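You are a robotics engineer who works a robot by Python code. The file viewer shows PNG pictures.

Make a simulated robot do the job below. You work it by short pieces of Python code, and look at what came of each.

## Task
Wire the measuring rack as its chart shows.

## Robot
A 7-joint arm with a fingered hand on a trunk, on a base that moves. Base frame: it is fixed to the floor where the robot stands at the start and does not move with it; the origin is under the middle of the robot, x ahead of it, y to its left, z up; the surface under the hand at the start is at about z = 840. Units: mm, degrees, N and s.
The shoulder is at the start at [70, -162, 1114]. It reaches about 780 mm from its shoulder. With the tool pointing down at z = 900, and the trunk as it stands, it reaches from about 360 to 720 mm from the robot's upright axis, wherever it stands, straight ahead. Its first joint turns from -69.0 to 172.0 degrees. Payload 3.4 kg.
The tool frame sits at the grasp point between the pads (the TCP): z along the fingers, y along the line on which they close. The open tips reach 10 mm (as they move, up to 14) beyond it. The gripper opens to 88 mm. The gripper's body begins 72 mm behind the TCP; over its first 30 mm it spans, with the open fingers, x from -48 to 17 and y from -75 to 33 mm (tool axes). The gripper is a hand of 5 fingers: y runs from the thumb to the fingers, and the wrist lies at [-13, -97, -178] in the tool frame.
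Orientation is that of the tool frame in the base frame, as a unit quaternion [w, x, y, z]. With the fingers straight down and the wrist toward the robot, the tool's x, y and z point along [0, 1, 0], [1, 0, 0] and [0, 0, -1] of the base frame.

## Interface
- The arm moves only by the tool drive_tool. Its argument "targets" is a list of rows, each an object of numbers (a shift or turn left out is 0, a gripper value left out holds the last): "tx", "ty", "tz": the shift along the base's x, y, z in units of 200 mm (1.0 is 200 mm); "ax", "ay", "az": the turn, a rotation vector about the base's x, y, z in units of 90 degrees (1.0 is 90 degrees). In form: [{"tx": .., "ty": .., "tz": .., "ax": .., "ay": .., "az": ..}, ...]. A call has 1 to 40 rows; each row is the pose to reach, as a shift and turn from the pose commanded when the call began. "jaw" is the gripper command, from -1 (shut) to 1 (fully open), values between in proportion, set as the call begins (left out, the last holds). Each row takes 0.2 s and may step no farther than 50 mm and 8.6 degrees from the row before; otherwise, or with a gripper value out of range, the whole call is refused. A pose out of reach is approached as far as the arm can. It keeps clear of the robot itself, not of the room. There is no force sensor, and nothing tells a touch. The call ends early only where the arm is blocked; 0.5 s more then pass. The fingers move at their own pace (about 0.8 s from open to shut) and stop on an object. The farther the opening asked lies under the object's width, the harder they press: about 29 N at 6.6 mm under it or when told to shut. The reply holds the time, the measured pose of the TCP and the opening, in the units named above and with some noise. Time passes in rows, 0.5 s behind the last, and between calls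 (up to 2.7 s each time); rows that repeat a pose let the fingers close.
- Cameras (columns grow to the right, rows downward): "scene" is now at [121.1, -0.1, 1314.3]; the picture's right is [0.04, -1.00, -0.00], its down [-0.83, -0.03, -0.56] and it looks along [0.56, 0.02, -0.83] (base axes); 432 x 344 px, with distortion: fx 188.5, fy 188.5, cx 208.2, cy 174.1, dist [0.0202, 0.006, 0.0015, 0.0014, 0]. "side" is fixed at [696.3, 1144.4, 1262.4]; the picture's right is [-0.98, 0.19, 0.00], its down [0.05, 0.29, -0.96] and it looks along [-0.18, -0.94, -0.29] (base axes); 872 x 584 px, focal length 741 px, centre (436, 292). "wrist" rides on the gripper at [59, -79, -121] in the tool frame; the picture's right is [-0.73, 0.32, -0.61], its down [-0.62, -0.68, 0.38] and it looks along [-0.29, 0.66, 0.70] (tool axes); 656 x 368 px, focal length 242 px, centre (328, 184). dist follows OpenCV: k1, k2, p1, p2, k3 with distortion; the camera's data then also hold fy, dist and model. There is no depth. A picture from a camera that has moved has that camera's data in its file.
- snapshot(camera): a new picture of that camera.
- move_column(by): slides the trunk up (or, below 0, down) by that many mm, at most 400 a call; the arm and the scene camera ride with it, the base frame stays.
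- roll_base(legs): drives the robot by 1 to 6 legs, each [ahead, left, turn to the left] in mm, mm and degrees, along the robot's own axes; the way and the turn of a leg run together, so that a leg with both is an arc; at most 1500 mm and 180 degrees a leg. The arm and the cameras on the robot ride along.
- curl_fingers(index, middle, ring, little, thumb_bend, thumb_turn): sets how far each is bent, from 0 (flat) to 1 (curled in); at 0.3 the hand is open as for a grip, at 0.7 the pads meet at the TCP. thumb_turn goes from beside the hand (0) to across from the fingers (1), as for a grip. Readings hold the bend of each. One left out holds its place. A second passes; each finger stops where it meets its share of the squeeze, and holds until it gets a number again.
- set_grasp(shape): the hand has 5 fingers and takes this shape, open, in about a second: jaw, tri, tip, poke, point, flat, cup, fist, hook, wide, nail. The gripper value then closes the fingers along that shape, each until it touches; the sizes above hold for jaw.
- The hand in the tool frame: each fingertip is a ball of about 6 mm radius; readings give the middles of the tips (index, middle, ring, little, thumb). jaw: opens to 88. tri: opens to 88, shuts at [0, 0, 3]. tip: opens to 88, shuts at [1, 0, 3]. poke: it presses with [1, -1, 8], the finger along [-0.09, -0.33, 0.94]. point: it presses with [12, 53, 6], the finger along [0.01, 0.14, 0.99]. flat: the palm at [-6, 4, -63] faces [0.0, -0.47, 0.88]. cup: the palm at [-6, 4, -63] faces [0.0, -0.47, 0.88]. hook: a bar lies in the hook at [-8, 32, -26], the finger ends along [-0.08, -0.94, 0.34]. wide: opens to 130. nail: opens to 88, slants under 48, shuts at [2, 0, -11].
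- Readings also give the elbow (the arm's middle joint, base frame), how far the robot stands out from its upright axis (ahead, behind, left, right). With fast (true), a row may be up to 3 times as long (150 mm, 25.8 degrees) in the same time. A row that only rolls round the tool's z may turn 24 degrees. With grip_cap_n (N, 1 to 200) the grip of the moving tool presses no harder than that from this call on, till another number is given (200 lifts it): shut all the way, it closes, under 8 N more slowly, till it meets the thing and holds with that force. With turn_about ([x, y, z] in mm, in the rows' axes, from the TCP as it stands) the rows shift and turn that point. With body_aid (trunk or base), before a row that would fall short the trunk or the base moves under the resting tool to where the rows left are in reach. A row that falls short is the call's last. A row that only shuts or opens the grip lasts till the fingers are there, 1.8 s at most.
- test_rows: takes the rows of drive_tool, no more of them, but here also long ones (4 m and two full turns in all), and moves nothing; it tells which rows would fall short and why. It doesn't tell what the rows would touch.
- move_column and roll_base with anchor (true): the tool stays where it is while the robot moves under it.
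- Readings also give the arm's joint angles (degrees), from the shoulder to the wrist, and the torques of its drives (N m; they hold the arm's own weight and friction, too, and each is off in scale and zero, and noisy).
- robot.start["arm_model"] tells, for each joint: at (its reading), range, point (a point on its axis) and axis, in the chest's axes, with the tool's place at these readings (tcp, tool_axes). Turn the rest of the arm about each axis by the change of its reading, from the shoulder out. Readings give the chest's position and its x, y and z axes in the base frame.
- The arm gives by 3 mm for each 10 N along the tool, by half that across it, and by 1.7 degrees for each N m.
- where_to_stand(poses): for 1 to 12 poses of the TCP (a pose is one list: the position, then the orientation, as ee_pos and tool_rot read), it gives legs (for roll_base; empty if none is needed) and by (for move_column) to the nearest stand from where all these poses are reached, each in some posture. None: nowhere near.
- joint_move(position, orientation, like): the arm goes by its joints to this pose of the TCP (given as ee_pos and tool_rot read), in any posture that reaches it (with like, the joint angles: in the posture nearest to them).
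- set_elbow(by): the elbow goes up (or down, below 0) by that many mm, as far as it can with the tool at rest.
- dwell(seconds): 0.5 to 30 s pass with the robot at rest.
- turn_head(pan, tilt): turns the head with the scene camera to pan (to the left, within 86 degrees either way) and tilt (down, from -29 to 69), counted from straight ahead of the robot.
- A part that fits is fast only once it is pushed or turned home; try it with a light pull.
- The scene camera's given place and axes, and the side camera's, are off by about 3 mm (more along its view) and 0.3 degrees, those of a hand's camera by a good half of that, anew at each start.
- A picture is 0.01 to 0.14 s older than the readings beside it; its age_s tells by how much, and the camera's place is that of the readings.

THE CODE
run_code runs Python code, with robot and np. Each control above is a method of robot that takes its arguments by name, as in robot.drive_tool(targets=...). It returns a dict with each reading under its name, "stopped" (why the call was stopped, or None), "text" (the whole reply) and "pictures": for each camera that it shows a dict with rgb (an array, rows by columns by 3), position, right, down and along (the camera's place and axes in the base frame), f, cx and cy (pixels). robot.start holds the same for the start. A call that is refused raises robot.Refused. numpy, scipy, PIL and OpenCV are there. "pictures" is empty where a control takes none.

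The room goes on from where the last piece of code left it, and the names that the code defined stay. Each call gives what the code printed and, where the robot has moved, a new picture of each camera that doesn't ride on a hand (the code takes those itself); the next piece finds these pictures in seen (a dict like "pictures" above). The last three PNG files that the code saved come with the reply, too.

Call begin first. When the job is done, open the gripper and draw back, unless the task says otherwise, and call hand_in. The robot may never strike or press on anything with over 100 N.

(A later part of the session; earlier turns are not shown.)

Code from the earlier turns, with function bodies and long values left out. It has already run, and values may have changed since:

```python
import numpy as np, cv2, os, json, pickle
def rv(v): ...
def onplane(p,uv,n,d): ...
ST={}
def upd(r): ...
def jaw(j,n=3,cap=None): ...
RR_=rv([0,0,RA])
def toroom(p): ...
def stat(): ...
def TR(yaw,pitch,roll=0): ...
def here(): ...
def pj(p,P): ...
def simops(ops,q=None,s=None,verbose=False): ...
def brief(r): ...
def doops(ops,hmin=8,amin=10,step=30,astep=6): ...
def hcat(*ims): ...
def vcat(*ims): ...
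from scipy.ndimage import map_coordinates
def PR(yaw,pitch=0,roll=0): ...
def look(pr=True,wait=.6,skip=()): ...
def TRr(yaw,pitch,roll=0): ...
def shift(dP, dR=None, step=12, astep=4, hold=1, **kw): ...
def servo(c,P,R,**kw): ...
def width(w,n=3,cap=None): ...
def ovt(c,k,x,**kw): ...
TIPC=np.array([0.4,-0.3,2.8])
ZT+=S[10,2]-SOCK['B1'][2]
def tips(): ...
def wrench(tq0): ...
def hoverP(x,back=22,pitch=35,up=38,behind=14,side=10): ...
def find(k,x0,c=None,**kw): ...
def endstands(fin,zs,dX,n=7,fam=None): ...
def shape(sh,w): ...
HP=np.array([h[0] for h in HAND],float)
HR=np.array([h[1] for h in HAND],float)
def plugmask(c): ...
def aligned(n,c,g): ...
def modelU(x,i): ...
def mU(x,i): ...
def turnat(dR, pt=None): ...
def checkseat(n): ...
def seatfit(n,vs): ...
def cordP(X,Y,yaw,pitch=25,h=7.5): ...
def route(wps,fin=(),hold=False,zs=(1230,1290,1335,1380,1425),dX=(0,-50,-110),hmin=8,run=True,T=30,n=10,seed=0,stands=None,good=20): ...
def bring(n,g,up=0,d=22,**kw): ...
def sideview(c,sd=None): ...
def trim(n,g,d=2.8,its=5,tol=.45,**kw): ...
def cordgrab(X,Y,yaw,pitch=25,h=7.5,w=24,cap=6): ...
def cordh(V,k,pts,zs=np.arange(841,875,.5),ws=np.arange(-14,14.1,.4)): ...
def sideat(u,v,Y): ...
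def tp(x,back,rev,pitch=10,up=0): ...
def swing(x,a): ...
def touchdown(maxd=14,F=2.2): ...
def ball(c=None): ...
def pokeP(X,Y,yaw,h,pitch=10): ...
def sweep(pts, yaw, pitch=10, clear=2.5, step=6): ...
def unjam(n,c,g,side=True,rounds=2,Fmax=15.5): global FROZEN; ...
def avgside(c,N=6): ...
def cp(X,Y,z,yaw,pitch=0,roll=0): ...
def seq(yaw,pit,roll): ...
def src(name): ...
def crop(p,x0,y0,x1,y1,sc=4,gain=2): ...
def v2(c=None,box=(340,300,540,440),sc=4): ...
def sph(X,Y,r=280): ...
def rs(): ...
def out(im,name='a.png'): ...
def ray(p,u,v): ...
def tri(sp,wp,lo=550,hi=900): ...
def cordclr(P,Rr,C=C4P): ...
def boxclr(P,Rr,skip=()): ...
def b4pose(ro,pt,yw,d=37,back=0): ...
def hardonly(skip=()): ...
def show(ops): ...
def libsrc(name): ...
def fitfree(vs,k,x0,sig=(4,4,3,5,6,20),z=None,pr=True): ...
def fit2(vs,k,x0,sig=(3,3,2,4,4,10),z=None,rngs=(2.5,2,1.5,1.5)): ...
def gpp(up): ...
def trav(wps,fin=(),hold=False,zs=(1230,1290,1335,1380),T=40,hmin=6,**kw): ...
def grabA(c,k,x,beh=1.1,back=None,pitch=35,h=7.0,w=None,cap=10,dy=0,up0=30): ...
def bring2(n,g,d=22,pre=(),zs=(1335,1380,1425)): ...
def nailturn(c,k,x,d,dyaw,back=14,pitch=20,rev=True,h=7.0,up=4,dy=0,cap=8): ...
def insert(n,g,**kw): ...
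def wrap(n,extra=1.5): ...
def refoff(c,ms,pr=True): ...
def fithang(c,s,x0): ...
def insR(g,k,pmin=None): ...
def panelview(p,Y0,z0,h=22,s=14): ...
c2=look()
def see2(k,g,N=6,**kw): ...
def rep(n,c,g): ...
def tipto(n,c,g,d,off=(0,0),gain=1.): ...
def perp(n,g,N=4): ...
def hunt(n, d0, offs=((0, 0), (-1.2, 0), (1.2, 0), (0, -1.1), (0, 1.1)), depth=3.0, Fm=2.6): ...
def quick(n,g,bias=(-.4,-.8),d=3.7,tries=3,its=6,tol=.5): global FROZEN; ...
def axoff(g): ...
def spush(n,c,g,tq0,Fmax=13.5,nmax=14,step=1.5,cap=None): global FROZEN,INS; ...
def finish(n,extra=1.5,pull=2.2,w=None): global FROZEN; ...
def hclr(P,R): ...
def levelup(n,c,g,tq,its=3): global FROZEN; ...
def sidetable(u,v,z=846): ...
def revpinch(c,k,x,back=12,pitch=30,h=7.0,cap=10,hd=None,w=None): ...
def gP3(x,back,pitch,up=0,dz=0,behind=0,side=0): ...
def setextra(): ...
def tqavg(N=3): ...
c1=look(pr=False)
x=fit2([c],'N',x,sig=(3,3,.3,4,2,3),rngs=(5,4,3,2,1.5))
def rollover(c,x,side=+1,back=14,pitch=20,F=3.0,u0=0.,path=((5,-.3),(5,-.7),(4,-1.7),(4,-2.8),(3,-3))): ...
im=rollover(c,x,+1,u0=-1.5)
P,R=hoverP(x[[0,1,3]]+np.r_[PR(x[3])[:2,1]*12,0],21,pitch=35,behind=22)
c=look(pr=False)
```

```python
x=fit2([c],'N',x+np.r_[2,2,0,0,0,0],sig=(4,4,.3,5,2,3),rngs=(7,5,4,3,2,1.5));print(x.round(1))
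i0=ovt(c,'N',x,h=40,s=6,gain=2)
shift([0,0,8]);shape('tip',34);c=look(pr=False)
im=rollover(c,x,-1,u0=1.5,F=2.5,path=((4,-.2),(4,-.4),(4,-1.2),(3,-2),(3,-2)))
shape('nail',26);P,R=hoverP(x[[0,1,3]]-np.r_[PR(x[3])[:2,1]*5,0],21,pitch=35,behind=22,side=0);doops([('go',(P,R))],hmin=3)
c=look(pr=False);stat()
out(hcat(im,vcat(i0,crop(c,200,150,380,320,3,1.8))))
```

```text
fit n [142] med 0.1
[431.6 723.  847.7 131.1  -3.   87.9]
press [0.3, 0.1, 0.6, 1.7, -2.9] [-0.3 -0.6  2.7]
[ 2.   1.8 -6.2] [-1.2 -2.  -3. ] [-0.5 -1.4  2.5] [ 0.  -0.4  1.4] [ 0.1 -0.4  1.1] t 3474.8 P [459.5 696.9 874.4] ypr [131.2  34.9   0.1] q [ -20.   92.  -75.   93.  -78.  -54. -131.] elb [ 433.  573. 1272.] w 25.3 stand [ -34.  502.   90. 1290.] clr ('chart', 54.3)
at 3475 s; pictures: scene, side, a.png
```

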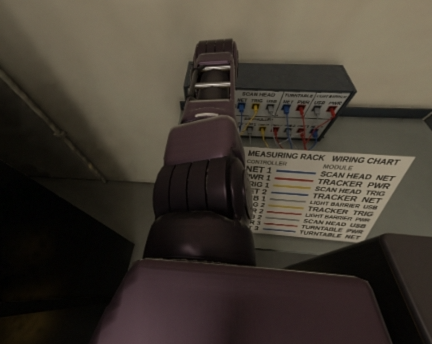

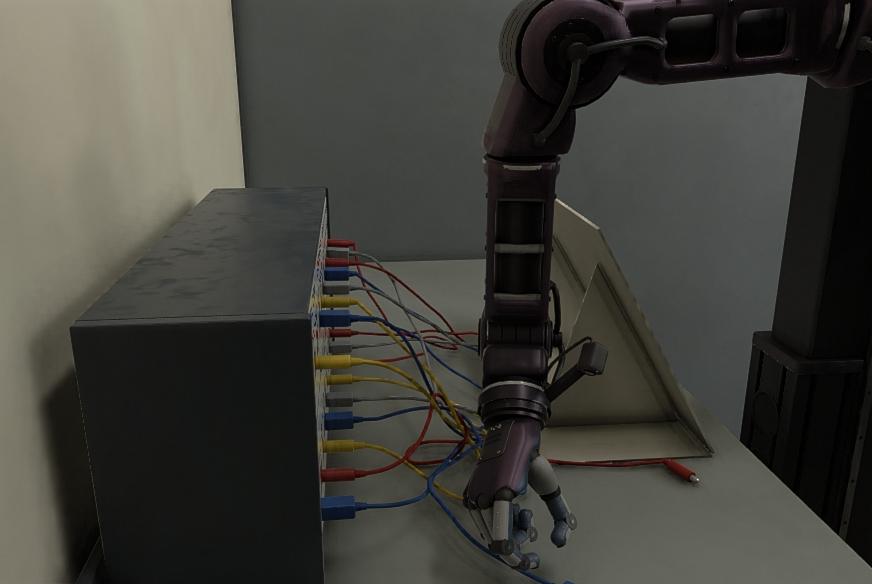

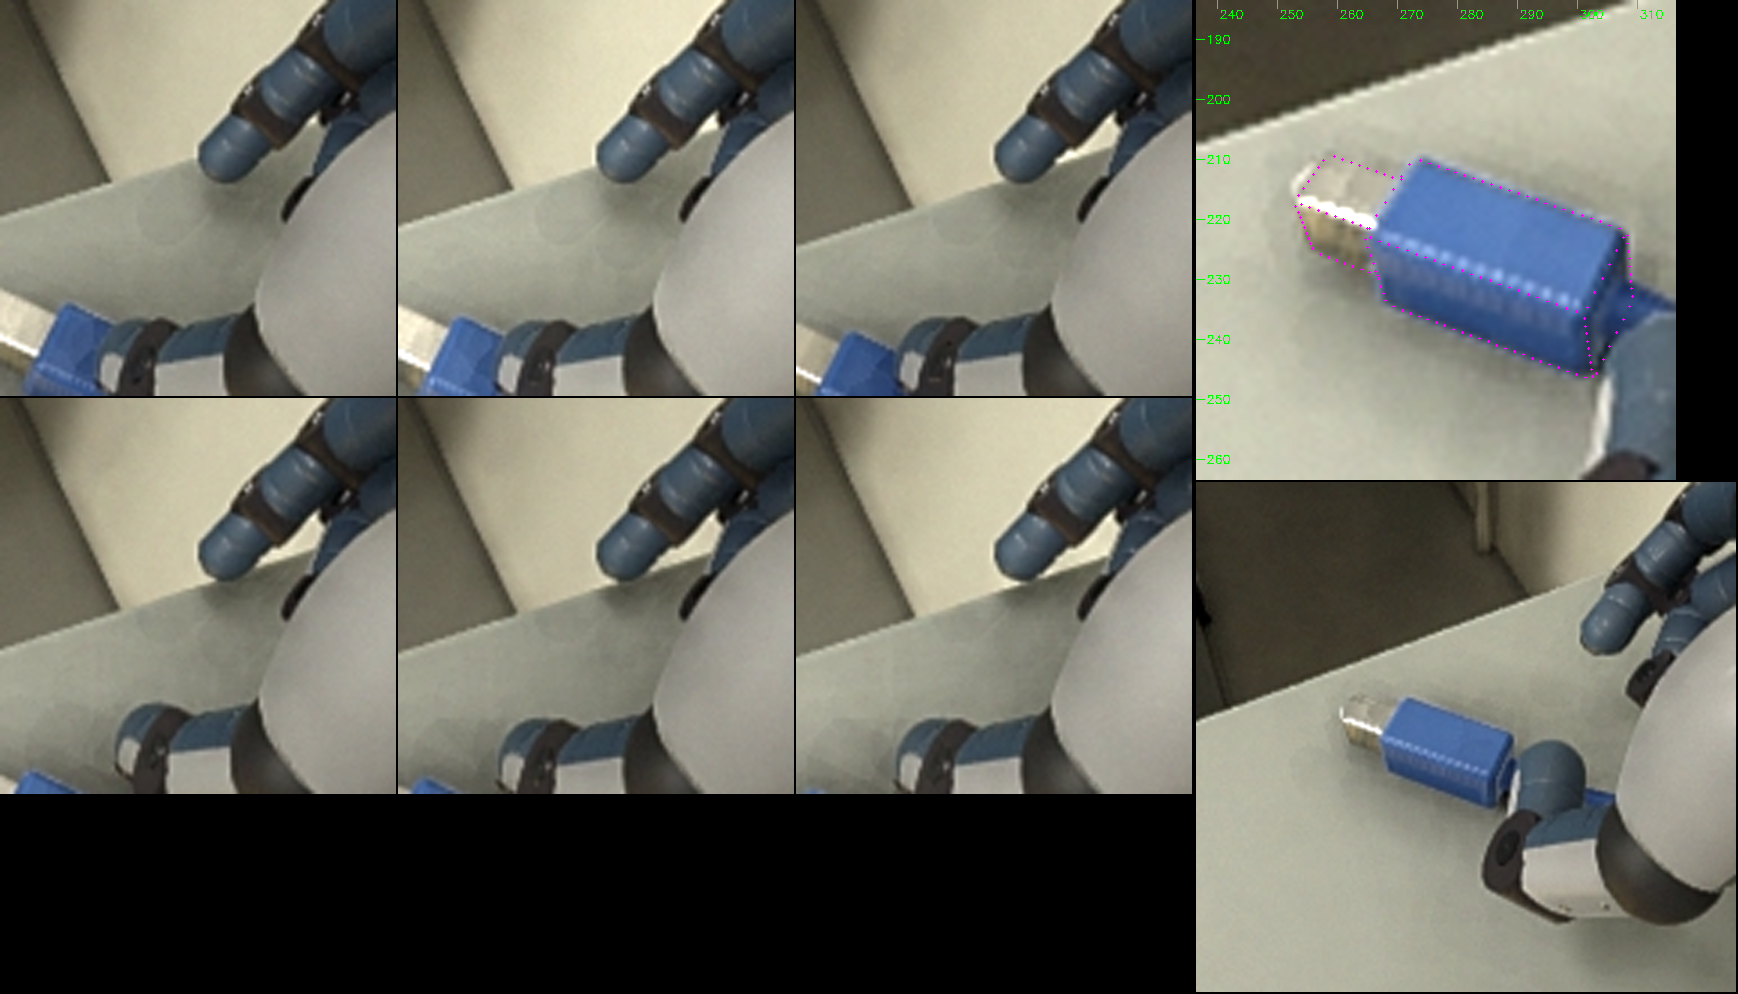

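```python
x=fit2([c],'N',x+np.r_[-2,-2,0,0,0,0],sig=(4,4,.3,5,2,3),rngs=(7,5,4,3,2,1.5));print(x.round(1))
A=PR(x[3])
Pc=x[:3]-A[:,0]*62
R=TRr(x[3],20);doops([('go',(Pc-A[:,0]*45+[0,0,55]+A[:,1]*5,RR_@R))],hmin=3);c1=look(pr=False)
R=TRr(x[3],10);doops([('go',(Pc-A[:,0]*25+[0,0,60]+A[:,1]*55,RR_@R))],hmin=3);c2=look(pr=False);s=avgside(c2,3);stat()
def cordsec(p,x,back,z,h=14):
    A=PR(x[3]);u=np.arange(-h,h,.2);P=x[:3]-A[:,0]*back+np.outer(u,A[:,1]);P[:,2]=z;uv=pj(p,P)[0]
    v=np.array([map_coordinates(p['rgb'][...,i].astype(float),[uv[:,1],uv[:,0]],order=1) for i in range(3)]);m=(v[2]-v[0])/(v.sum(0)+10)>.14
    return (round(float(u[m].mean()),1),round(float(m.sum()*.2),1)) if m.any() else None
for b in (45,55,62,70,80):
    print(b,[(z,cordsec(c1,x,b,ZT+z),cordsec(c2,x,b,ZT+z)) for z in (2,5,8,11)])
out(hcat(crop(c1,150,130,400,330,3.3,1.8),crop(c2,200,80,450,280,3.3,1.8)))
```

```text
fit n [136] med 0.12
[429.4 722.4 847.8 131.5  -0.4  88.4]
Traceback (most recent call last):
  File "code424", line 4, in <module>
    R=TRr(x[3],20);doops([('go',(Pc-A[:,0]*45+[0,0,55]+A[:,1]*5,RR_@R))],hmin=3);c1=look(pr=False)
                   ~~~~~^^^^^^^^^^^^^^^^^^^^^^^^^^^^^^^^^^^^^^^^^^^^^^^^^^^^^^^^
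Abort: op 0 {'ok': True, 'mm': 27, 'arm': 57, 'hand': 1, 'leg': 999, 'q': array([ -24.,  101.,  -81.,   99.,  -71.,  -54., -139.]), 'me': 27, 's': array([ -34.,  502.,   90., 1290.])}
at 3475 s; pictures: none, as the robot has not moved
```

```python
def cordsec(p,x,back,z,h=14):
    A=PR(x[3]);u=np.arange(-h,h,.2);P=x[:3]-A[:,0]*back+np.outer(u,A[:,1]);P[:,2]=z;uv=pj(p,P)[0]
    v=np.array([map_coordinates(p['rgb'][...,i].astype(float),[uv[:,1],uv[:,0]],order=1) for i in range(3)]);m=(v[2]-v[0])/(v.sum(0)+10)>.14
    return (round(float(u[m].mean()),1),round(float(m.sum()*.2),1)) if m.any() else None
doops([('go',(np.array([470,655,905.]),TR(112,20)))],hmin=3);c1=look(pr=False)
doops([('go',(np.array([415,660,900.]),TR(112,15)))],hmin=3);c2=look(pr=False);s=avgside(c2,3);stat()
for b in (45,55,62,70,80):
    print(b,[(z,cordsec(c1,x,b,ZT+z),cordsec(c2,x,b,ZT+z)) for z in (2,5,8,11)])
out(hcat(crop(c1,150,130,400,330,3.3,1.8),crop(c2,200,80,450,280,3.3,1.8)))
```

```text
t 3478.3 P [414.6 661.8 902. ] ypr [111.9  15.1   0. ] q [ -21.  101.  -72.  126.  -29.  -64. -171.] elb [ 433.  590. 1316.] w 25.3 stand [ -35.  501.   90. 1292.] clr ('chart', 28.2)
45 [(2, (-4.7, 4.0), (-5.2, 4.2)), (5, (-3.3, 4.0), (-3.4, 4.2)), (8, (-1.9, 4.0), (-1.6, 4.2)), (11, (-0.6, 3.8), (0.3, 4.0))]
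55 [(2, (-5.9, 4.0), (-6.6, 4.2)), (5, (-4.5, 4.0), (-4.8, 4.2)), (8, (-3.1, 4.0), (-3.0, 4.2)), (11, (-1.7, 4.0), (-1.2, 3.8))]
62 [(2, (-7.0, 4.2), (-7.8, 3.8)), (5, (-5.6, 4.2), (-5.9, 3.6)), (8, (-4.3, 4.0), (-4.1, 3.6)), (11, (-2.8, 3.8), (-2.4, 3.0))]
70 [(2, (-8.3, 4.0), None), (5, (-6.9, 4.0), None), (8, (-5.6, 3.8), None), (11, (-4.2, 3.8), None)]
80 [(2, (-10.3, 3.6), None), (5, (-8.9, 3.6), None), (8, (-7.5, 3.6), None), (11, (-6.1, 3.6), None)]
at 3478 s; pictures: scene, side, a.png
```

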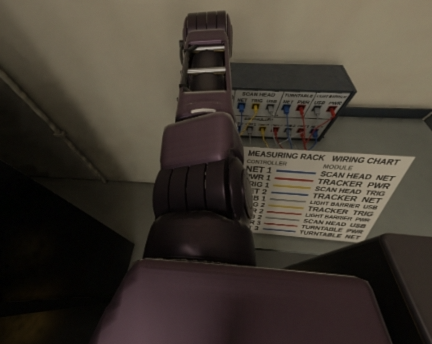

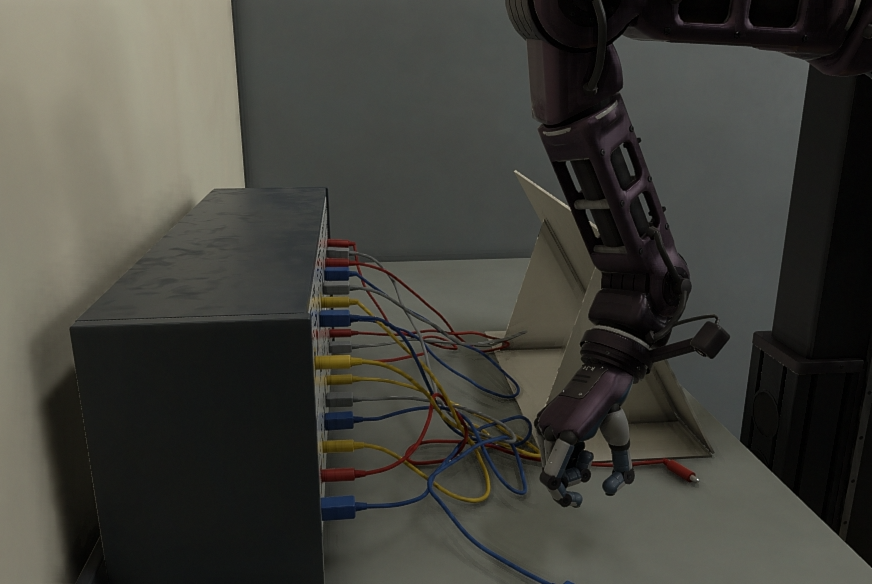

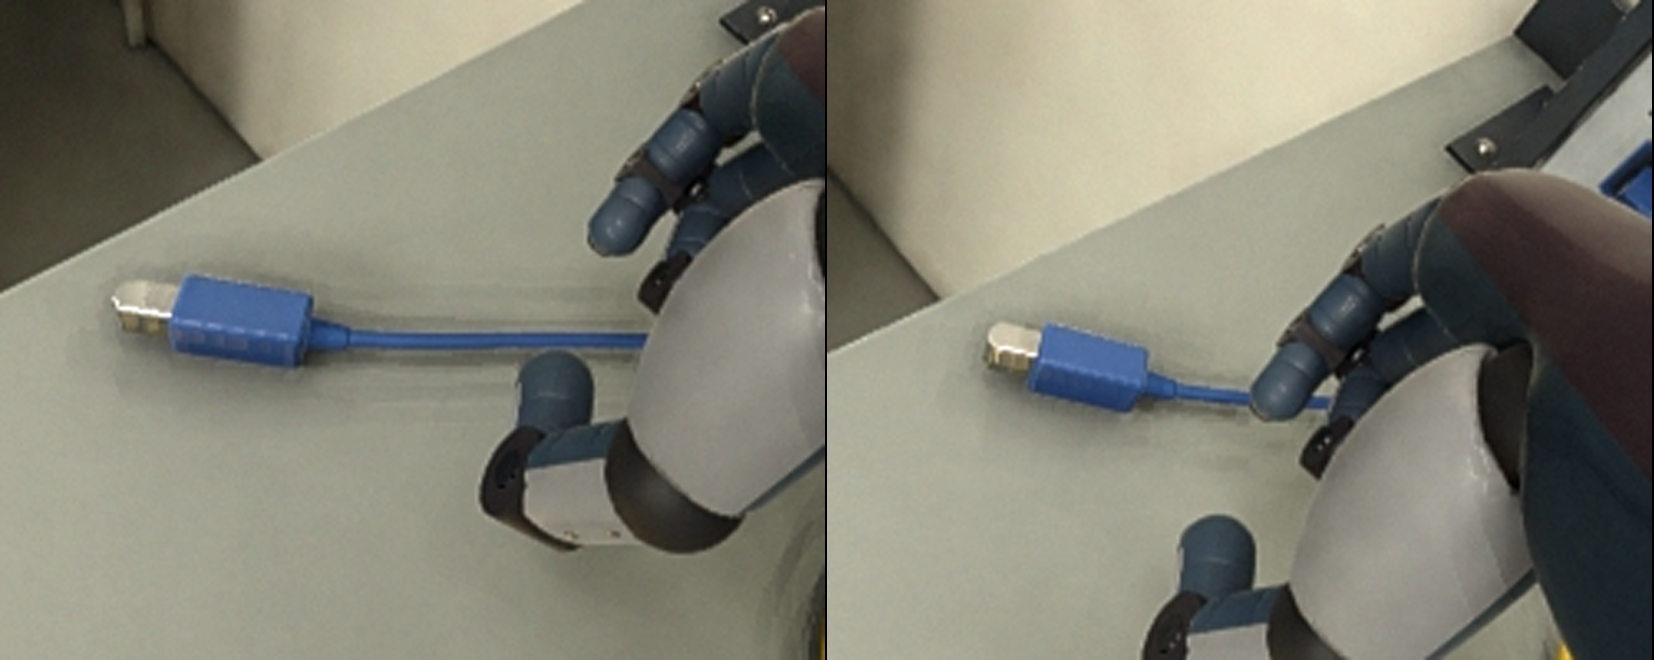

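```python
def cordroll(c,Pc,hd,side,steps=(2.5,2.5,2.5,2.5),pitch=15,F=3.5,u0=-1.5,hyaw=None):
    f=0;tip=np.array(ST['fingertips'][f]);L=PR(hd)[:,1]*side
    def gp(up):
        R=TRr(hd if hyaw is None else hyaw,pitch);g=np.r_[Pc[:2],ZT+3.8+7+up]+L*u0;return g-R@tip,R
    P,R=gp(22);doops([('go',(P,RR_@R))],hmin=1);c=look(pr=False,wait=.5);servo(c,*gp(12),step=4);c=look(pr=False,wait=.5);servo(c,*gp(5),step=4);shift([0,0,-1.5]);tq=np.array(ST['joint torques']);H=[]
    for i in range(9):
        shift([0,0,-1]);w=wrench(tq);H.append(float(round(w[2],1)))
        if w[2]<-F and i>0: break
    C=[look(pr=False,wait=.5)];print('press',H,(C[0]['P']-gp(0)[0]).round(1))
    for du in steps:
        shift(L*du,step=3);C.append(look(pr=False,wait=.5));w=wrench(tq);print(w.round(1),end=' ')
    return C,L,tq
A=PR(x[3]);Pc=x[:3]-A[:,0]*56+A[:,1]*-3.9
ops=[('go',(np.array([455,670,890.]),TR(118,16)))];doops(ops,hmin=3)
shape('tip',34);c=look(pr=False)
C,L,tq=cordroll(c,Pc,122,+1)
I=[crop(a,205,130,365,250,3.2,1.8) for a in C];out(vcat(hcat(*I[:3]),hcat(*I[3:])));stat()
```

```text
press [0.4, -0.6, -0.2, 0.5, -0.1, -3.2, -3.5] [-0.5  1.1 -2.7]
[-0.5 -1.1 -5.1] [-1.9 -1.4 -5.9] [-2.1 -1.5 -3.8] [-1.8 -1.5 -4. ] t 3496.6 P [443.5 666.2 850. ] ypr [122.   15.2   0. ] q [ -21.   93.  -71.  109.  -41.  -52. -170.] elb [ 433.  573. 1279.] w 35.6 stand [ -36.  502.   90. 1292.] clr ('chart', 31.5)
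at 3497 s; pictures: scene, side, a.png
```

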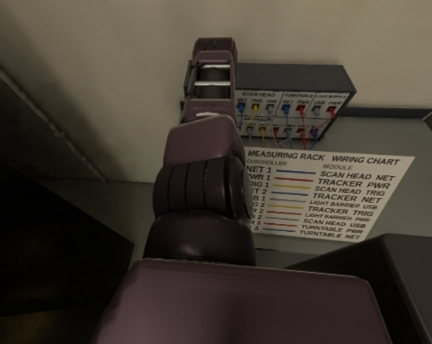

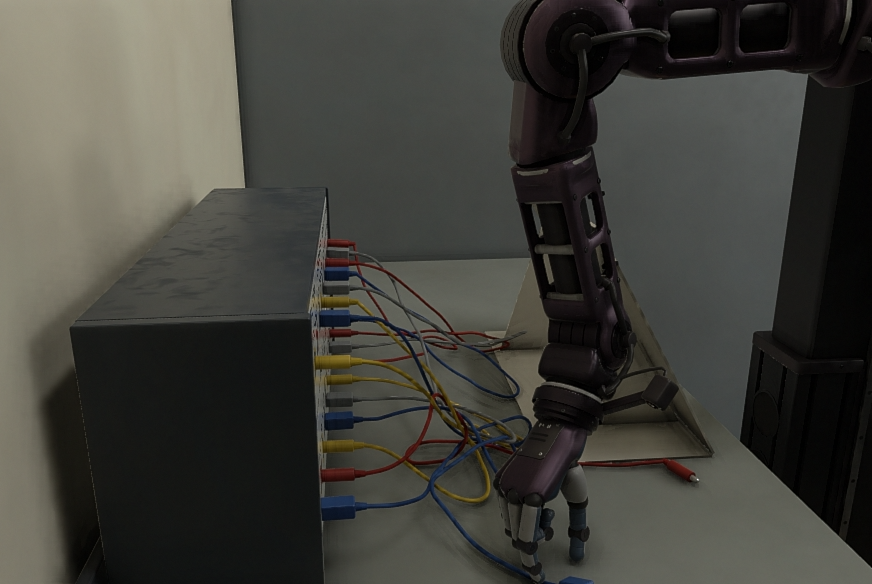

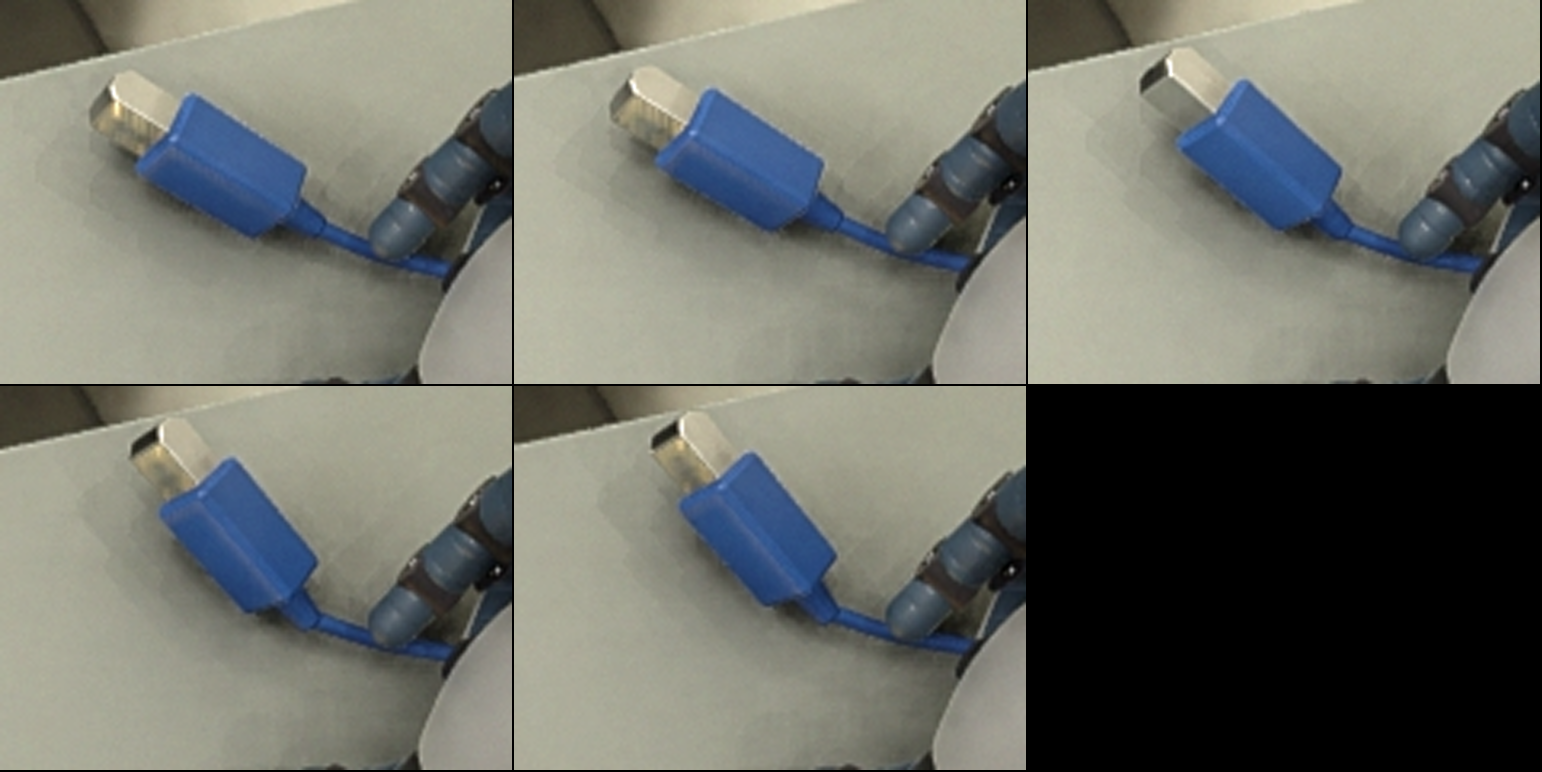

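```python
shift([0,0,10],step=3);shift([0,0,25],step=8)
doops([('go',(np.array([462,680,890.]),TR(125,22)))],hmin=3);c=look(pr=False)
c,x1=find('N',[430,720,128],c)
x=fit2([c],'N',np.r_[x1[:2],ZT+8.3,x1[3],0,90],sig=(4,4,.3,5,2,3),rngs=(6,4,3,2,1.5));print(x.round(1));stat()
out(hcat(crop(c,150,130,400,330,3.3,1.8),ovt(c,'N',x,h=40,s=7,gain=2)))
print(TIPC,HP.round(0).tolist(),HR)
def rollP(x,roll,pitch=5,hp=12.5,back=15,up=0):
    A=PR(x[3]);sg=np.sign(roll) or 1;E=x[:3]-A[:,0]*back-A[:,1]*6.1*sg;E[2]=ZT
    Q=rv(A[:,0]*roll);g=E+Q@(A[:,1]*6.1*sg+[0,0,hp])+[0,0,up];R=TRr(x[3],pitch,roll);return g-R@TIPC,RR_@R
for pt in (0,10,20):
    for ro in (50,60,-45):
        r=simops([('go',rollP(x,0,pt,up=20)),('go',rollP(x,0,pt)),('go',rollP(x,ro/2,pt,up=2),rollP(x,ro,pt,up=5))]);print(pt,ro,brief(r),[(round(e[0]),)+e[1:] for e in endstands([rollP(x,0,pt),rollP(x,ro,pt,up=5)],(1230,1290,1335,1380),(0,-50,-110),n=2)])
```

```text
found [435.9 726.3 845.5 104.6   0.    0. ] score 0.89
fit n [147] med 0.2
[433.6 724.  847.7 105.4  -2.6  89.5]
t 3500.5 P [461.4 678.2 889.3] ypr [125.   21.8  -0.1] q [ -21.  100.  -74.  108.  -55.  -51. -152.] elb [ 433.  586. 1310.] w 35.1 stand [ -35.  502.   90. 1291.] clr ('chart', 44.5)
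[ 0.4 -0.3  2.8] [[62.0, -89.0, -130.0], [-13.0, -64.0, -134.0], [-13.0, -42.0, -106.0], [-12.0, -20.0, -88.0], [8.0, 25.0, -58.0], [-35.0, 22.0, -58.0], [-12.0, 25.0, -58.0], [0.0, -32.0, -62.0], [0.0, -30.0, -28.0], [4.0, 28.0, -28.0], [-33.0, 20.0, -34.0]] [21. 42. 36. 32. 14. 14. 14. 17.  9.  9.  9.]
0 50 {'ok': False, 'mm': 1, 'arm': 53, 'hand': 58, 'leg': 999, 'q': array([ -65.,  112.,  -26.,  118.,   -9.,  -56., -171.]), 'me': 1, 's': array([ -35.,  502.,   90., 1291.])} [(30, -45, 507, 1380), (29, -25, 437, 1380)]
0 60 {'ok': False, 'mm': 1, 'arm': 53, 'hand': 58, 'leg': 999, 'q': array([ -65.,  112.,  -26.,  118.,   -9.,  -56., -171.]), 'me': 1, 's': array([ -35.,  502.,   90., 1291.])} [(27, -15, 543, 1380), (26, -25, 473, 1335)]
0 -45 {'ok': False, 'mm': 1, 'arm': 53, 'hand': 58, 'leg': 999, 'q': array([ -65.,  112.,  -26.,  118.,   -9.,  -56., -171.]), 'me': 1, 's': array([ -35.,  502.,   90., 1291.])} [(15, -85, 570, 1380), (15, -95, 500, 1380)]
10 50 {'ok': False, 'mm': 1, 'arm': 52, 'hand': 44, 'leg': 999, 'q': array([ -65.,  104.,  -22.,  116.,  -10.,  -56., -171.]), 'me': 1, 's': array([ -35.,  502.,   90., 1291.])} [(24, -65, 717, 1380), (22, -115, 752, 1290)]
10 60 {'ok': False, 'mm': 1, 'arm': 52, 'hand': 44, 'leg': 999, 'q': array([ -65.,  104.,  -22.,  116.,  -10.,  -56., -171.]), 'me': 1, 's': array([ -35.,  502.,   90., 1291.])} [(20, 5, 508, 1335), (20, -25, 438, 1290)]
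10 -45 {'ok': False, 'mm': 1, 'arm': 52, 'hand': 44, 'leg': 999, 'q': array([ -65.,  104.,  -22.,  116.,  -10.,  -56., -171.]), 'me': 1, 's': array([ -35.,  502.,   90., 1291.])} [(13, -65, 535, 1380), (13, -95, 500, 1380)]
20 50 {'ok': False, 'mm': 1, 'arm': 47, 'hand': 10, 'leg': 999, 'q': array([ -65.,   99.,  -18.,   78., -163.,  -30.,   -8.]), 'me': 1, 's': array([ -35.,  502.,   90., 1291.])} [(28, -65, 681, 1380), (26, -105, 646, 1335)]
20 60 {'ok': False, 'mm': 1, 'arm': 47, 'hand': 8, 'leg': 999, 'q': array([ -65.,   99.,  -19.,   77., -163.,  -32.,   -8.]), 'me': 1, 's': array([ -35.,  502.,   90., 1291.])} [(19, -45, 612, 1335), (19, -35, 577, 1380)]
20 -45 {'ok': False, 'mm': 1, 'arm': 47, 'hand': 26, 'leg': 999, 'q': array([ -65.,   92.,  -20.,  115.,  -25.,  -65., -171.]), 'me': 1, 's': array([ -35.,  502.,   90., 1291.])} [(9, -175, 675, 1335), (8, -115, 745, 1335)]
at 3501 s; pictures: scene, side, a.png
```

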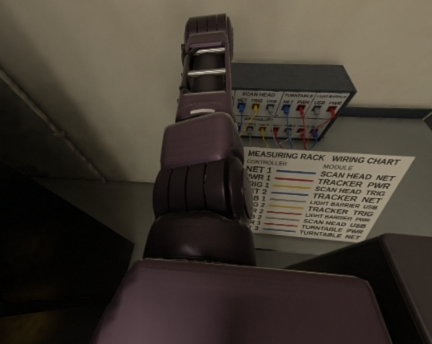

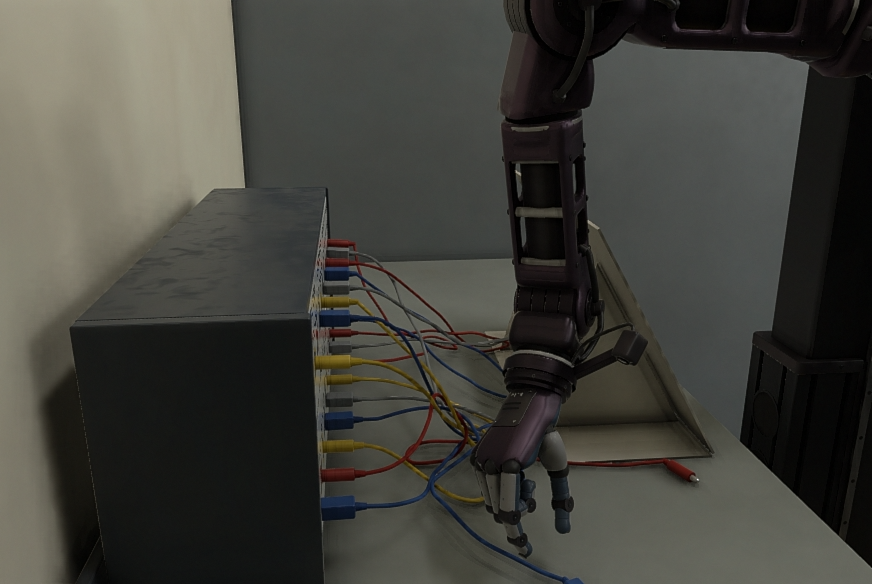

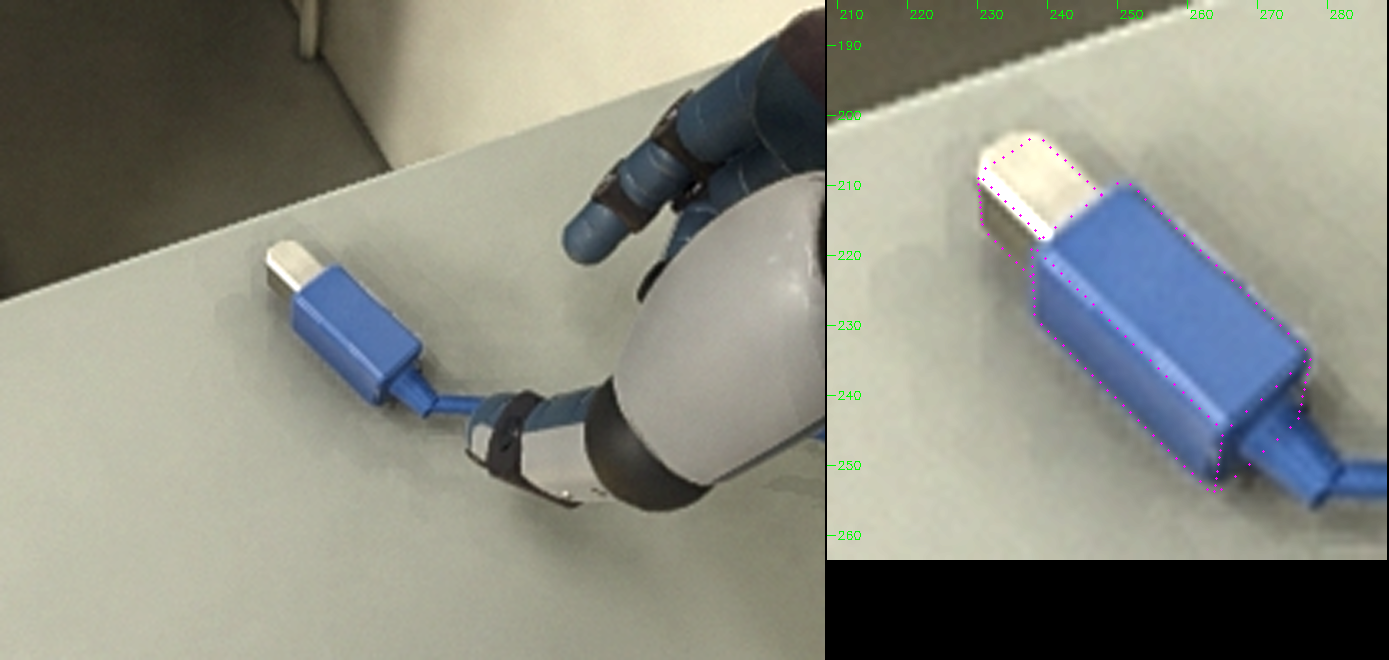

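```python
for X,Y,z in ((-65,690,1380),(-65,640,1335),(-115,720,1335),(-65,760,1380),(-45,590,1380),(-120,640,1335)):
  for pt in (5,12,20):
    pre=[('go',(np.array([462,680,910.]),TR(110,25))),('acol',z),('anchor',-60,600),('anchor',X,Y),('go',rollP(x,0,pt,up=25))]
    r0=simops(pre+[('go',rollP(x,0,pt))]);o=[]
    if not r0['ok']: print(X,Y,z,pt,'pre fail');continue
    for ro in (52,-42):
        r=simops([('go',*[rollP(x,ro*t,pt,up=5*t) for t in (.25,.5,.75,1)])],q=r0['q'],s=r0['s']);o.append((ro,r['ok'],r['mm'],r['arm'],r['hand'],r['q'][4:].tolist()))
    print(X,Y,z,pt,r0['mm'],r0['arm'],r0['q'][4:],o)
```

```text
-65 690 1380 5 8 32 [ -33.  -55. -164.] [(52, True, 2, 66, 5, [-162.0, -48.0, -24.0]), (-42, False, 1, 97, 23, [-31.0, -80.0, -171.0])]
-65 690 1380 12 11 32 [ -42.  -57. -152.] [(52, True, 11, 61, 4, [-153.0, -54.0, -26.0]), (-42, False, 1, 73, 20, [-47.0, -80.0, -171.0])]
-65 690 1380 20 11 32 [ -51.  -61. -139.] [(52, True, 19, 62, 4, [-142.0, -62.0, -26.0]), (-42, True, 1, 31, 10, [-79.0, -80.0, -169.0])]
-65 640 1335 5 2 34 [ -26.  -56. -170.] [(52, True, 1, 66, 5, [-160.0, -42.0, -23.0]), (-42, False, 1, 102, 27, [-23.0, -80.0, -171.0])]
-65 640 1335 12 11 34 [ -36.  -58. -158.] [(52, True, 1, 61, 4, [-163.0, -44.0, -21.0]), (-42, False, 1, 76, 23, [-37.0, -80.0, -171.0])]
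-65 640 1335 20 11 34 [ -45.  -61. -146.] [(52, True, 9, 62, 4, [-155.0, -48.0, -24.0]), (-42, False, 1, 49, 19, [-52.0, -80.0, -171.0])]
-115 720 1335 5 7 34 [ -41.  -53. -148.] [(52, False, 4, 71, 7, [-160.0, -66.0, -24.0]), (-42, False, 1, 73, 15, [-43.0, -80.0, -171.0])]
-115 720 1335 12 7 34 [ -49.  -57. -137.] [(52, False, 15, 74, 9, [-145.0, -66.0, -27.0]), (-42, False, 1, 53, 14, [-59.0, -80.0, -171.0])]
-115 720 1335 20 7 34 [ -56.  -63. -125.] [(52, False, 1, 79, 9, [-129.0, -78.0, -20.0]), (-42, True, 1, 31, 10, [-74.0, -80.0, -163.0])]
-65 760 1380 5 6 32 [ -41.  -59. -152.] [(52, True, 17, 66, 5, [-147.0, -57.0, -33.0]), (-42, False, 1, 88, 20, [-46.0, -80.0, -171.0])]
-65 760 1380 12 6 32 [ -49.  -62. -141.] [(52, False, 5, 65, 7, [-137.0, -68.0, -28.0]), (-42, True, 1, 37, 11, [-78.0, -80.0, -169.0])]
-65 760 1380 20 6 32 [ -57.  -66. -130.] [(52, False, 4, 74, 9, [-124.0, -72.0, -27.0]), (-42, True, 1, 31, 10, [-88.0, -80.0, -155.0])]
-45 590 1380 5 1 32 [ -15.  -59. -166.] [(52, True, 5, 66, 5, [-43.0, 45.0, -167.0]), (-42, False, 1, 103, 27, [-13.0, -80.0, -171.0])]
-45 590 1380 12 1 32 [ -27.  -54. -171.] [(52, True, 1, 61, 4, [-163.0, -42.0, -15.0]), (-42, False, 1, 77, 20, [-27.0, -80.0, -171.0])]
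-45 590 1380 20 14 32 [ -39.  -55. -158.] [(52, True, 3, 62, 4, [-161.0, -44.0, -17.0]), (-42, False, 1, 43, 16, [-45.0, -80.0, -171.0])]
-120 640 1335 5 9 34 [ -30.  -45. -163.] [(52, False, 1, 69, 6, [-152.0, -69.0, -15.0]), (-42, False, 1, 90, 20, [-25.0, -80.0, -171.0])]
-120 640 1335 12 16 34 [ -41.  -48. -149.] [(52, False, 1, 68, 8, [-161.0, -66.0, -15.0]), (-42, False, 1, 68, 16, [-41.0, -80.0, -171.0])]
-120 640 1335 20 16 34 [ -51.  -53. -135.] [(52, False, 6, 73, 9, [-158.0, -65.0, -16.0]), (-42, False, 1, 28, 8, [-65.0, -80.0, -171.0])]
at 3501 s; pictures: none, as the robot has not moved
```

```python
pt=12
doops([('go',(np.array([462,680,910.]),TR(110,25))),('acol',1380),('anchor',-60,600),('anchor',-65,690)],hmin=3)
width(24,4,cap=200)
P,R=rollP(x,0,pt,up=28);doops([('go',(P-PR(x[3])[:,0]*14-PR(x[3])[:,1]*8,R))],hmin=3)
c=look(pr=False);x=fit2([c],'N',x,sig=(4,4,.3,5,2,3),rngs=(5,4,3,2,1.5));print(x.round(1))
def sv(c,PRb,**kw): return servo(c,PRb[0],RR_.T@PRb[1],**kw)
sv(c,rollP(x,0,pt,up=16));c=look(pr=False,wait=.5);sv(c,rollP(x,0,pt,up=0,hp=11.5),step=5);c=look(pr=False,wait=.5)
e=rollP(x,0,pt,hp=11.5)[0]-c['P'];print('err',e.round(1));shift(e*.8)
C=[look(pr=False,wait=.5)];jaw(-1,6,cap=5);print(tips());C.append(look(pr=False,wait=.5));tq=np.array(ST['joint torques'])
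for t in (.33,.66,1):
    doops([('go',rollP(x,52*t,pt,hp=11.5,up=1+6*t))],hmin=0,step=5,astep=3);C.append(look(pr=False,wait=.5));print(tips(),here()[0].round(1))
I=[crop(a,245,150,385,270,3.4,1.8) for a in C];out(vcat(hcat(*I[:3]),hcat(*I[3:])));stat()
```

```text
fit n [152] med 0.17
[432.9 724.  847.7 106.2  -1.2  89.3]
err [ 1.4 -0.5  1.2]
(8.1, [0.7, 9.5, 4.4], [0.4, -11.6, 3.2])
(8.5, [0.7, 9.5, 4.4], [0.9, -11.6, 1.8]) [441.2 709.7 858. ]
(8.6, [0.7, 9.5, 4.4], [0.9, -11.6, 1.8]) [446.  712.8 857.9]
(5.5, [0.7, 9.5, 4.4], [1.6, -12.7, 2.9]) [450.9 711.5 862.1]
t 3526.1 P [450.9 711.5 862.1] ypr [106.2  12.1  51.9] q [  -7.   70. -100.   39. -151.  -51.  -29.] elb [ 376.  738. 1246.] w 5.5 stand [ -64.  691.   90. 1380.] clr ('rack', 64.7)
at 3526 s; pictures: scene, side, a.png
```

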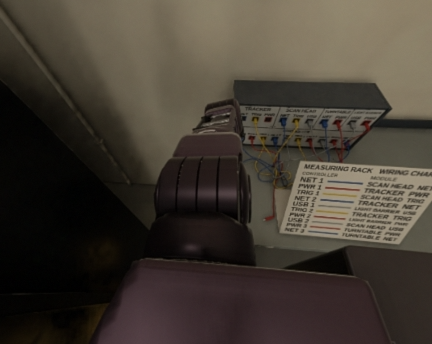

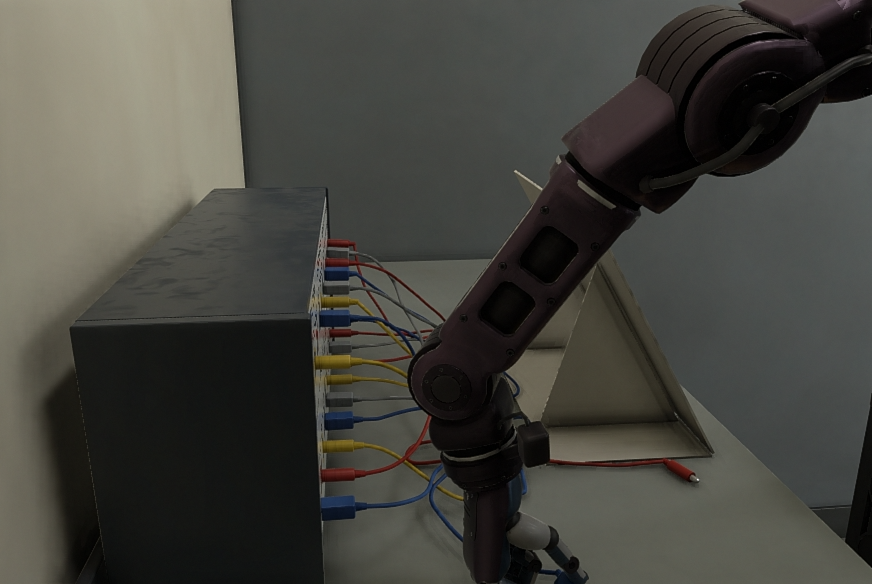

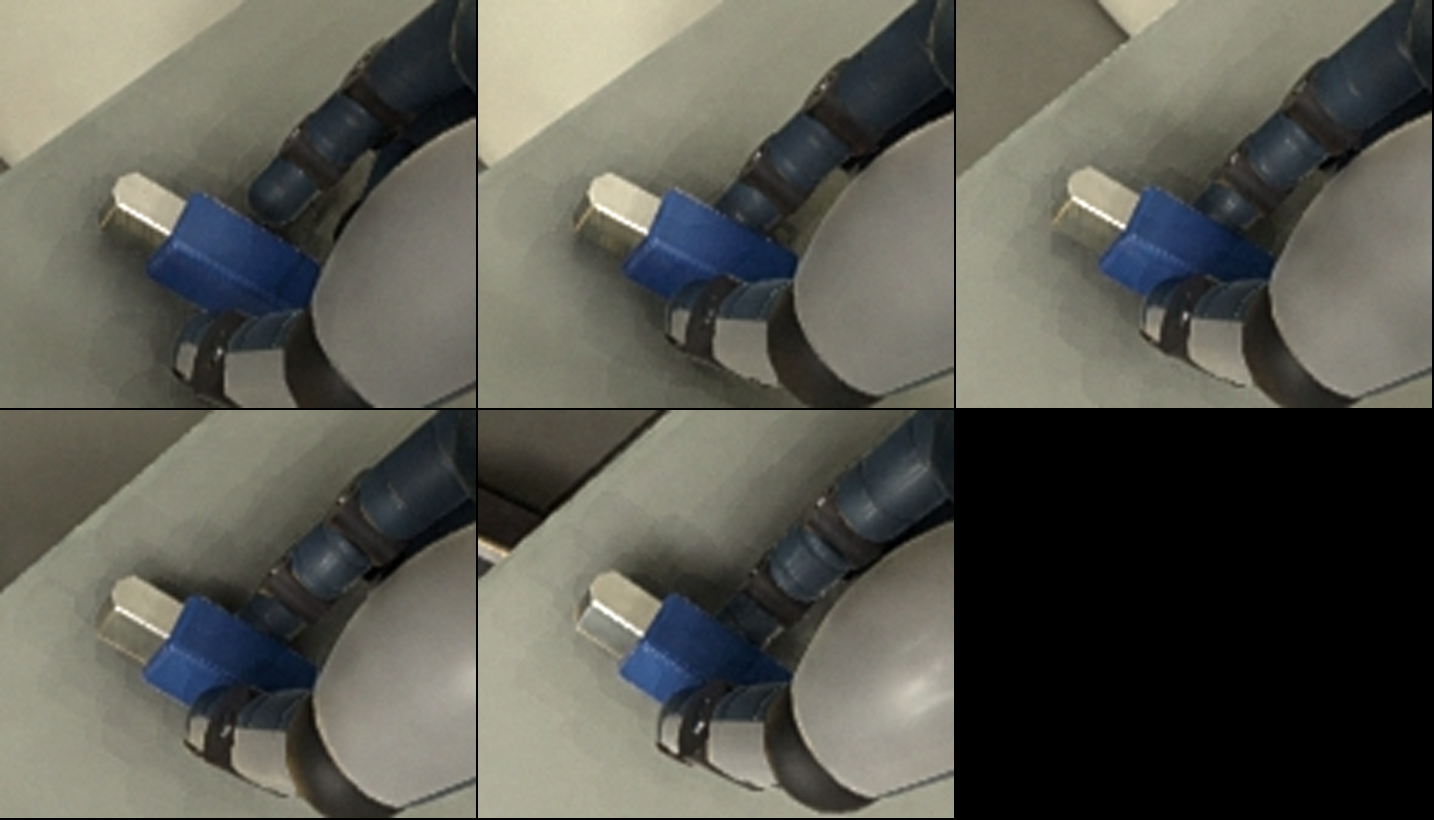

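```python
bk=[k for k in ST if 'bend' in k.lower() or 'curl' in k.lower()];print({k:ST[k] for k in bk})
B=ST[bk[0]];tb=B['thumb_bend'] if isinstance(B,dict) else B[4]
shift([0,0,1])
upd(robot.curl_fingers(thumb_bend=float(max(0,tb-.12))));print(tips());C=[look(pr=False,wait=.5)]
Rt=-PR(x[3])[:,1]
for i in range(4):
    shift(Rt*5+[0,0,.3],step=3);C.append(look(pr=False,wait=.5))
shift(Rt*3+[0,0,25],step=6);C.append(look(pr=False,wait=.5))
I=[crop(a,225,160,385,300,3,1.8) for a in C];out(vcat(hcat(*I[:3]),hcat(*I[3:])));stat()
```

```text
{'bend': [0.65, 1.0, 1.0, 1.0, 0.67, 1.0]}
(19.0, [0.7, 9.5, 4.4], [-0.8, -23.5, 2.8])
t 3535.0 P [472.  717.8 888.5] ypr [106.3  12.   52. ] q [  -2.   73. -108.   38. -148.  -55.  -29.] elb [ 379.  746. 1264.] w 18.5 stand [ -64.  691.   90. 1380.] clr ('rack', 43.5)
at 3535 s; pictures: scene, side, a.png
```

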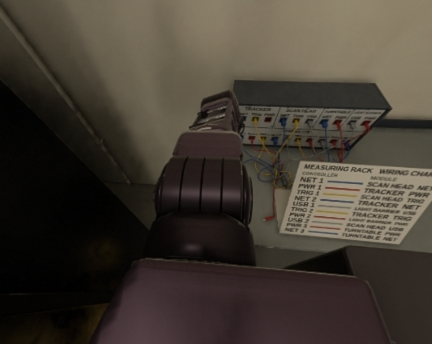

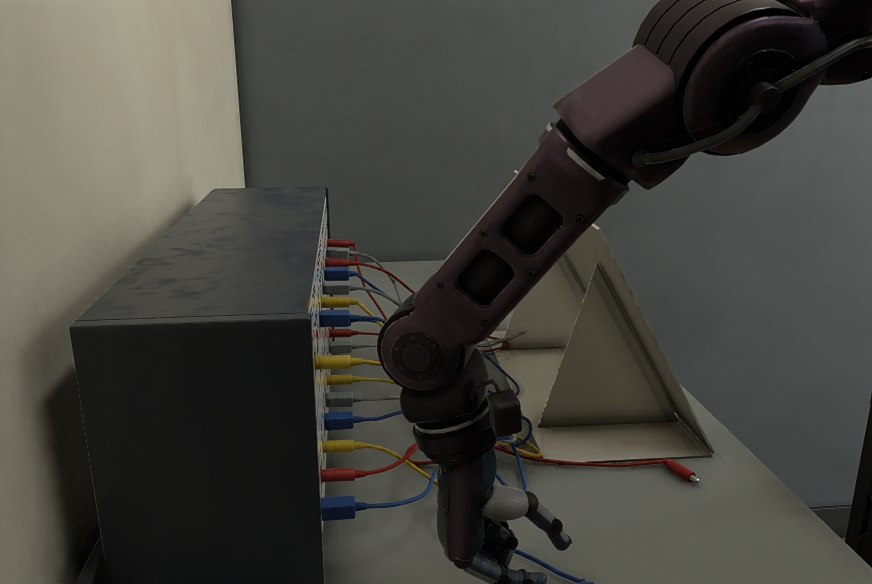

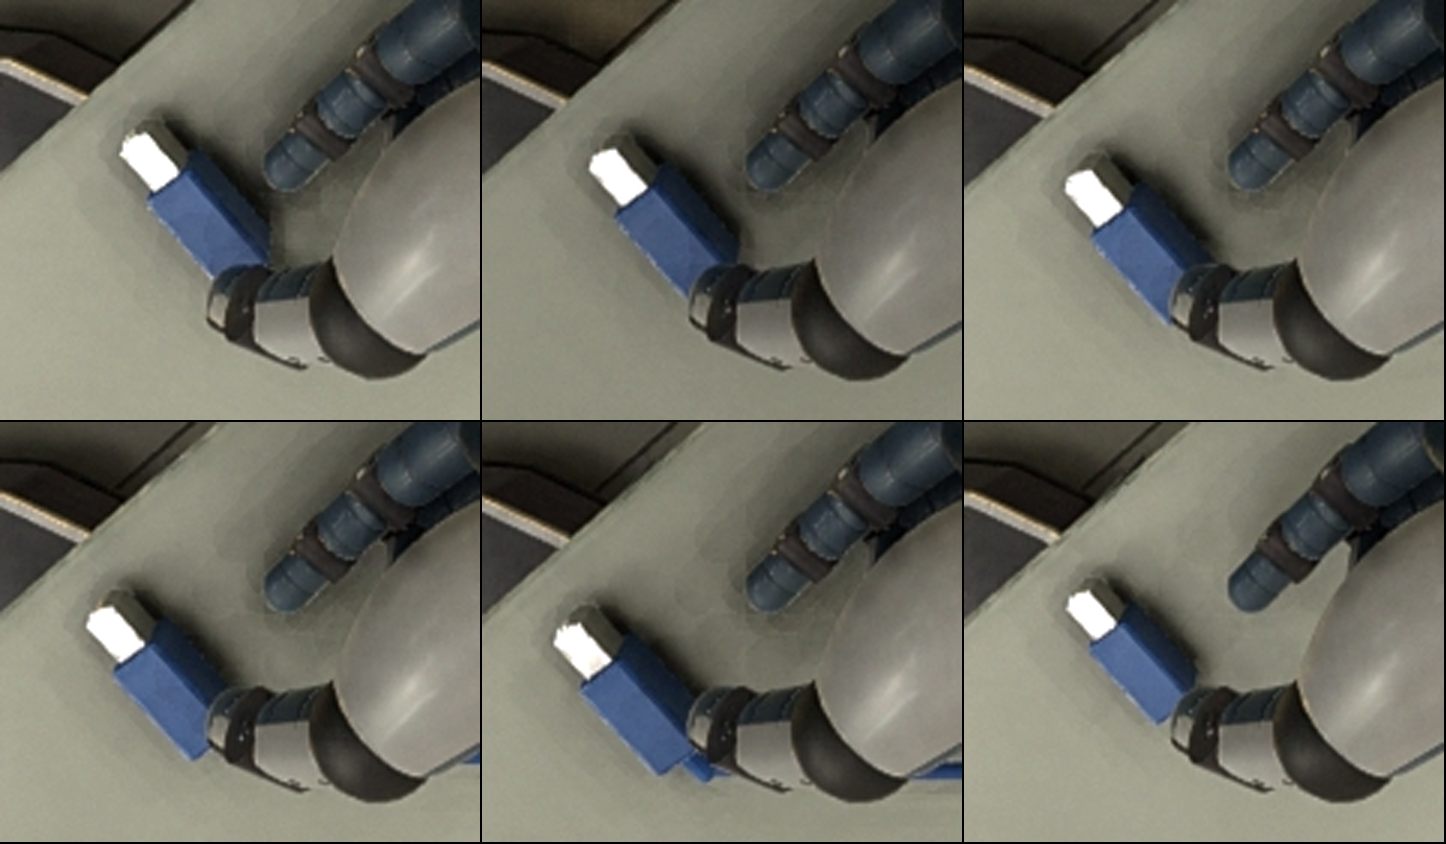

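```python
c=C[-1];ims=[]
P0=toroom(np.atleast_2d(onplane(c,[(272,232)],np.array([0,0,1.]),848)))[0];print(P0)
for ro,z in ((90,8.3),(0,6.1)):
    xx=fit2([c],'N',np.r_[P0[:2],ZT+z,80,0,ro],sig=(5,5,.3,8,2,2),rngs=(7,5,4,3,2,1.5));print(xx.round(1));ims.append(ovt(c,'N',xx,h=30,s=9,gain=2))
out(vcat(hcat(*ims),crop(c,0,0,656,368,1.7,1.7)))
```

```text
[425.93 727.87 848.  ]
fit n [165] med 0.31
[417.7 727.  827.3  86.   -2.4 112.9]
fit n [155] med 0.25
[431.4 731.  851.   88.2  -4.3  26.1]
at 3535 s; pictures: a.png
```

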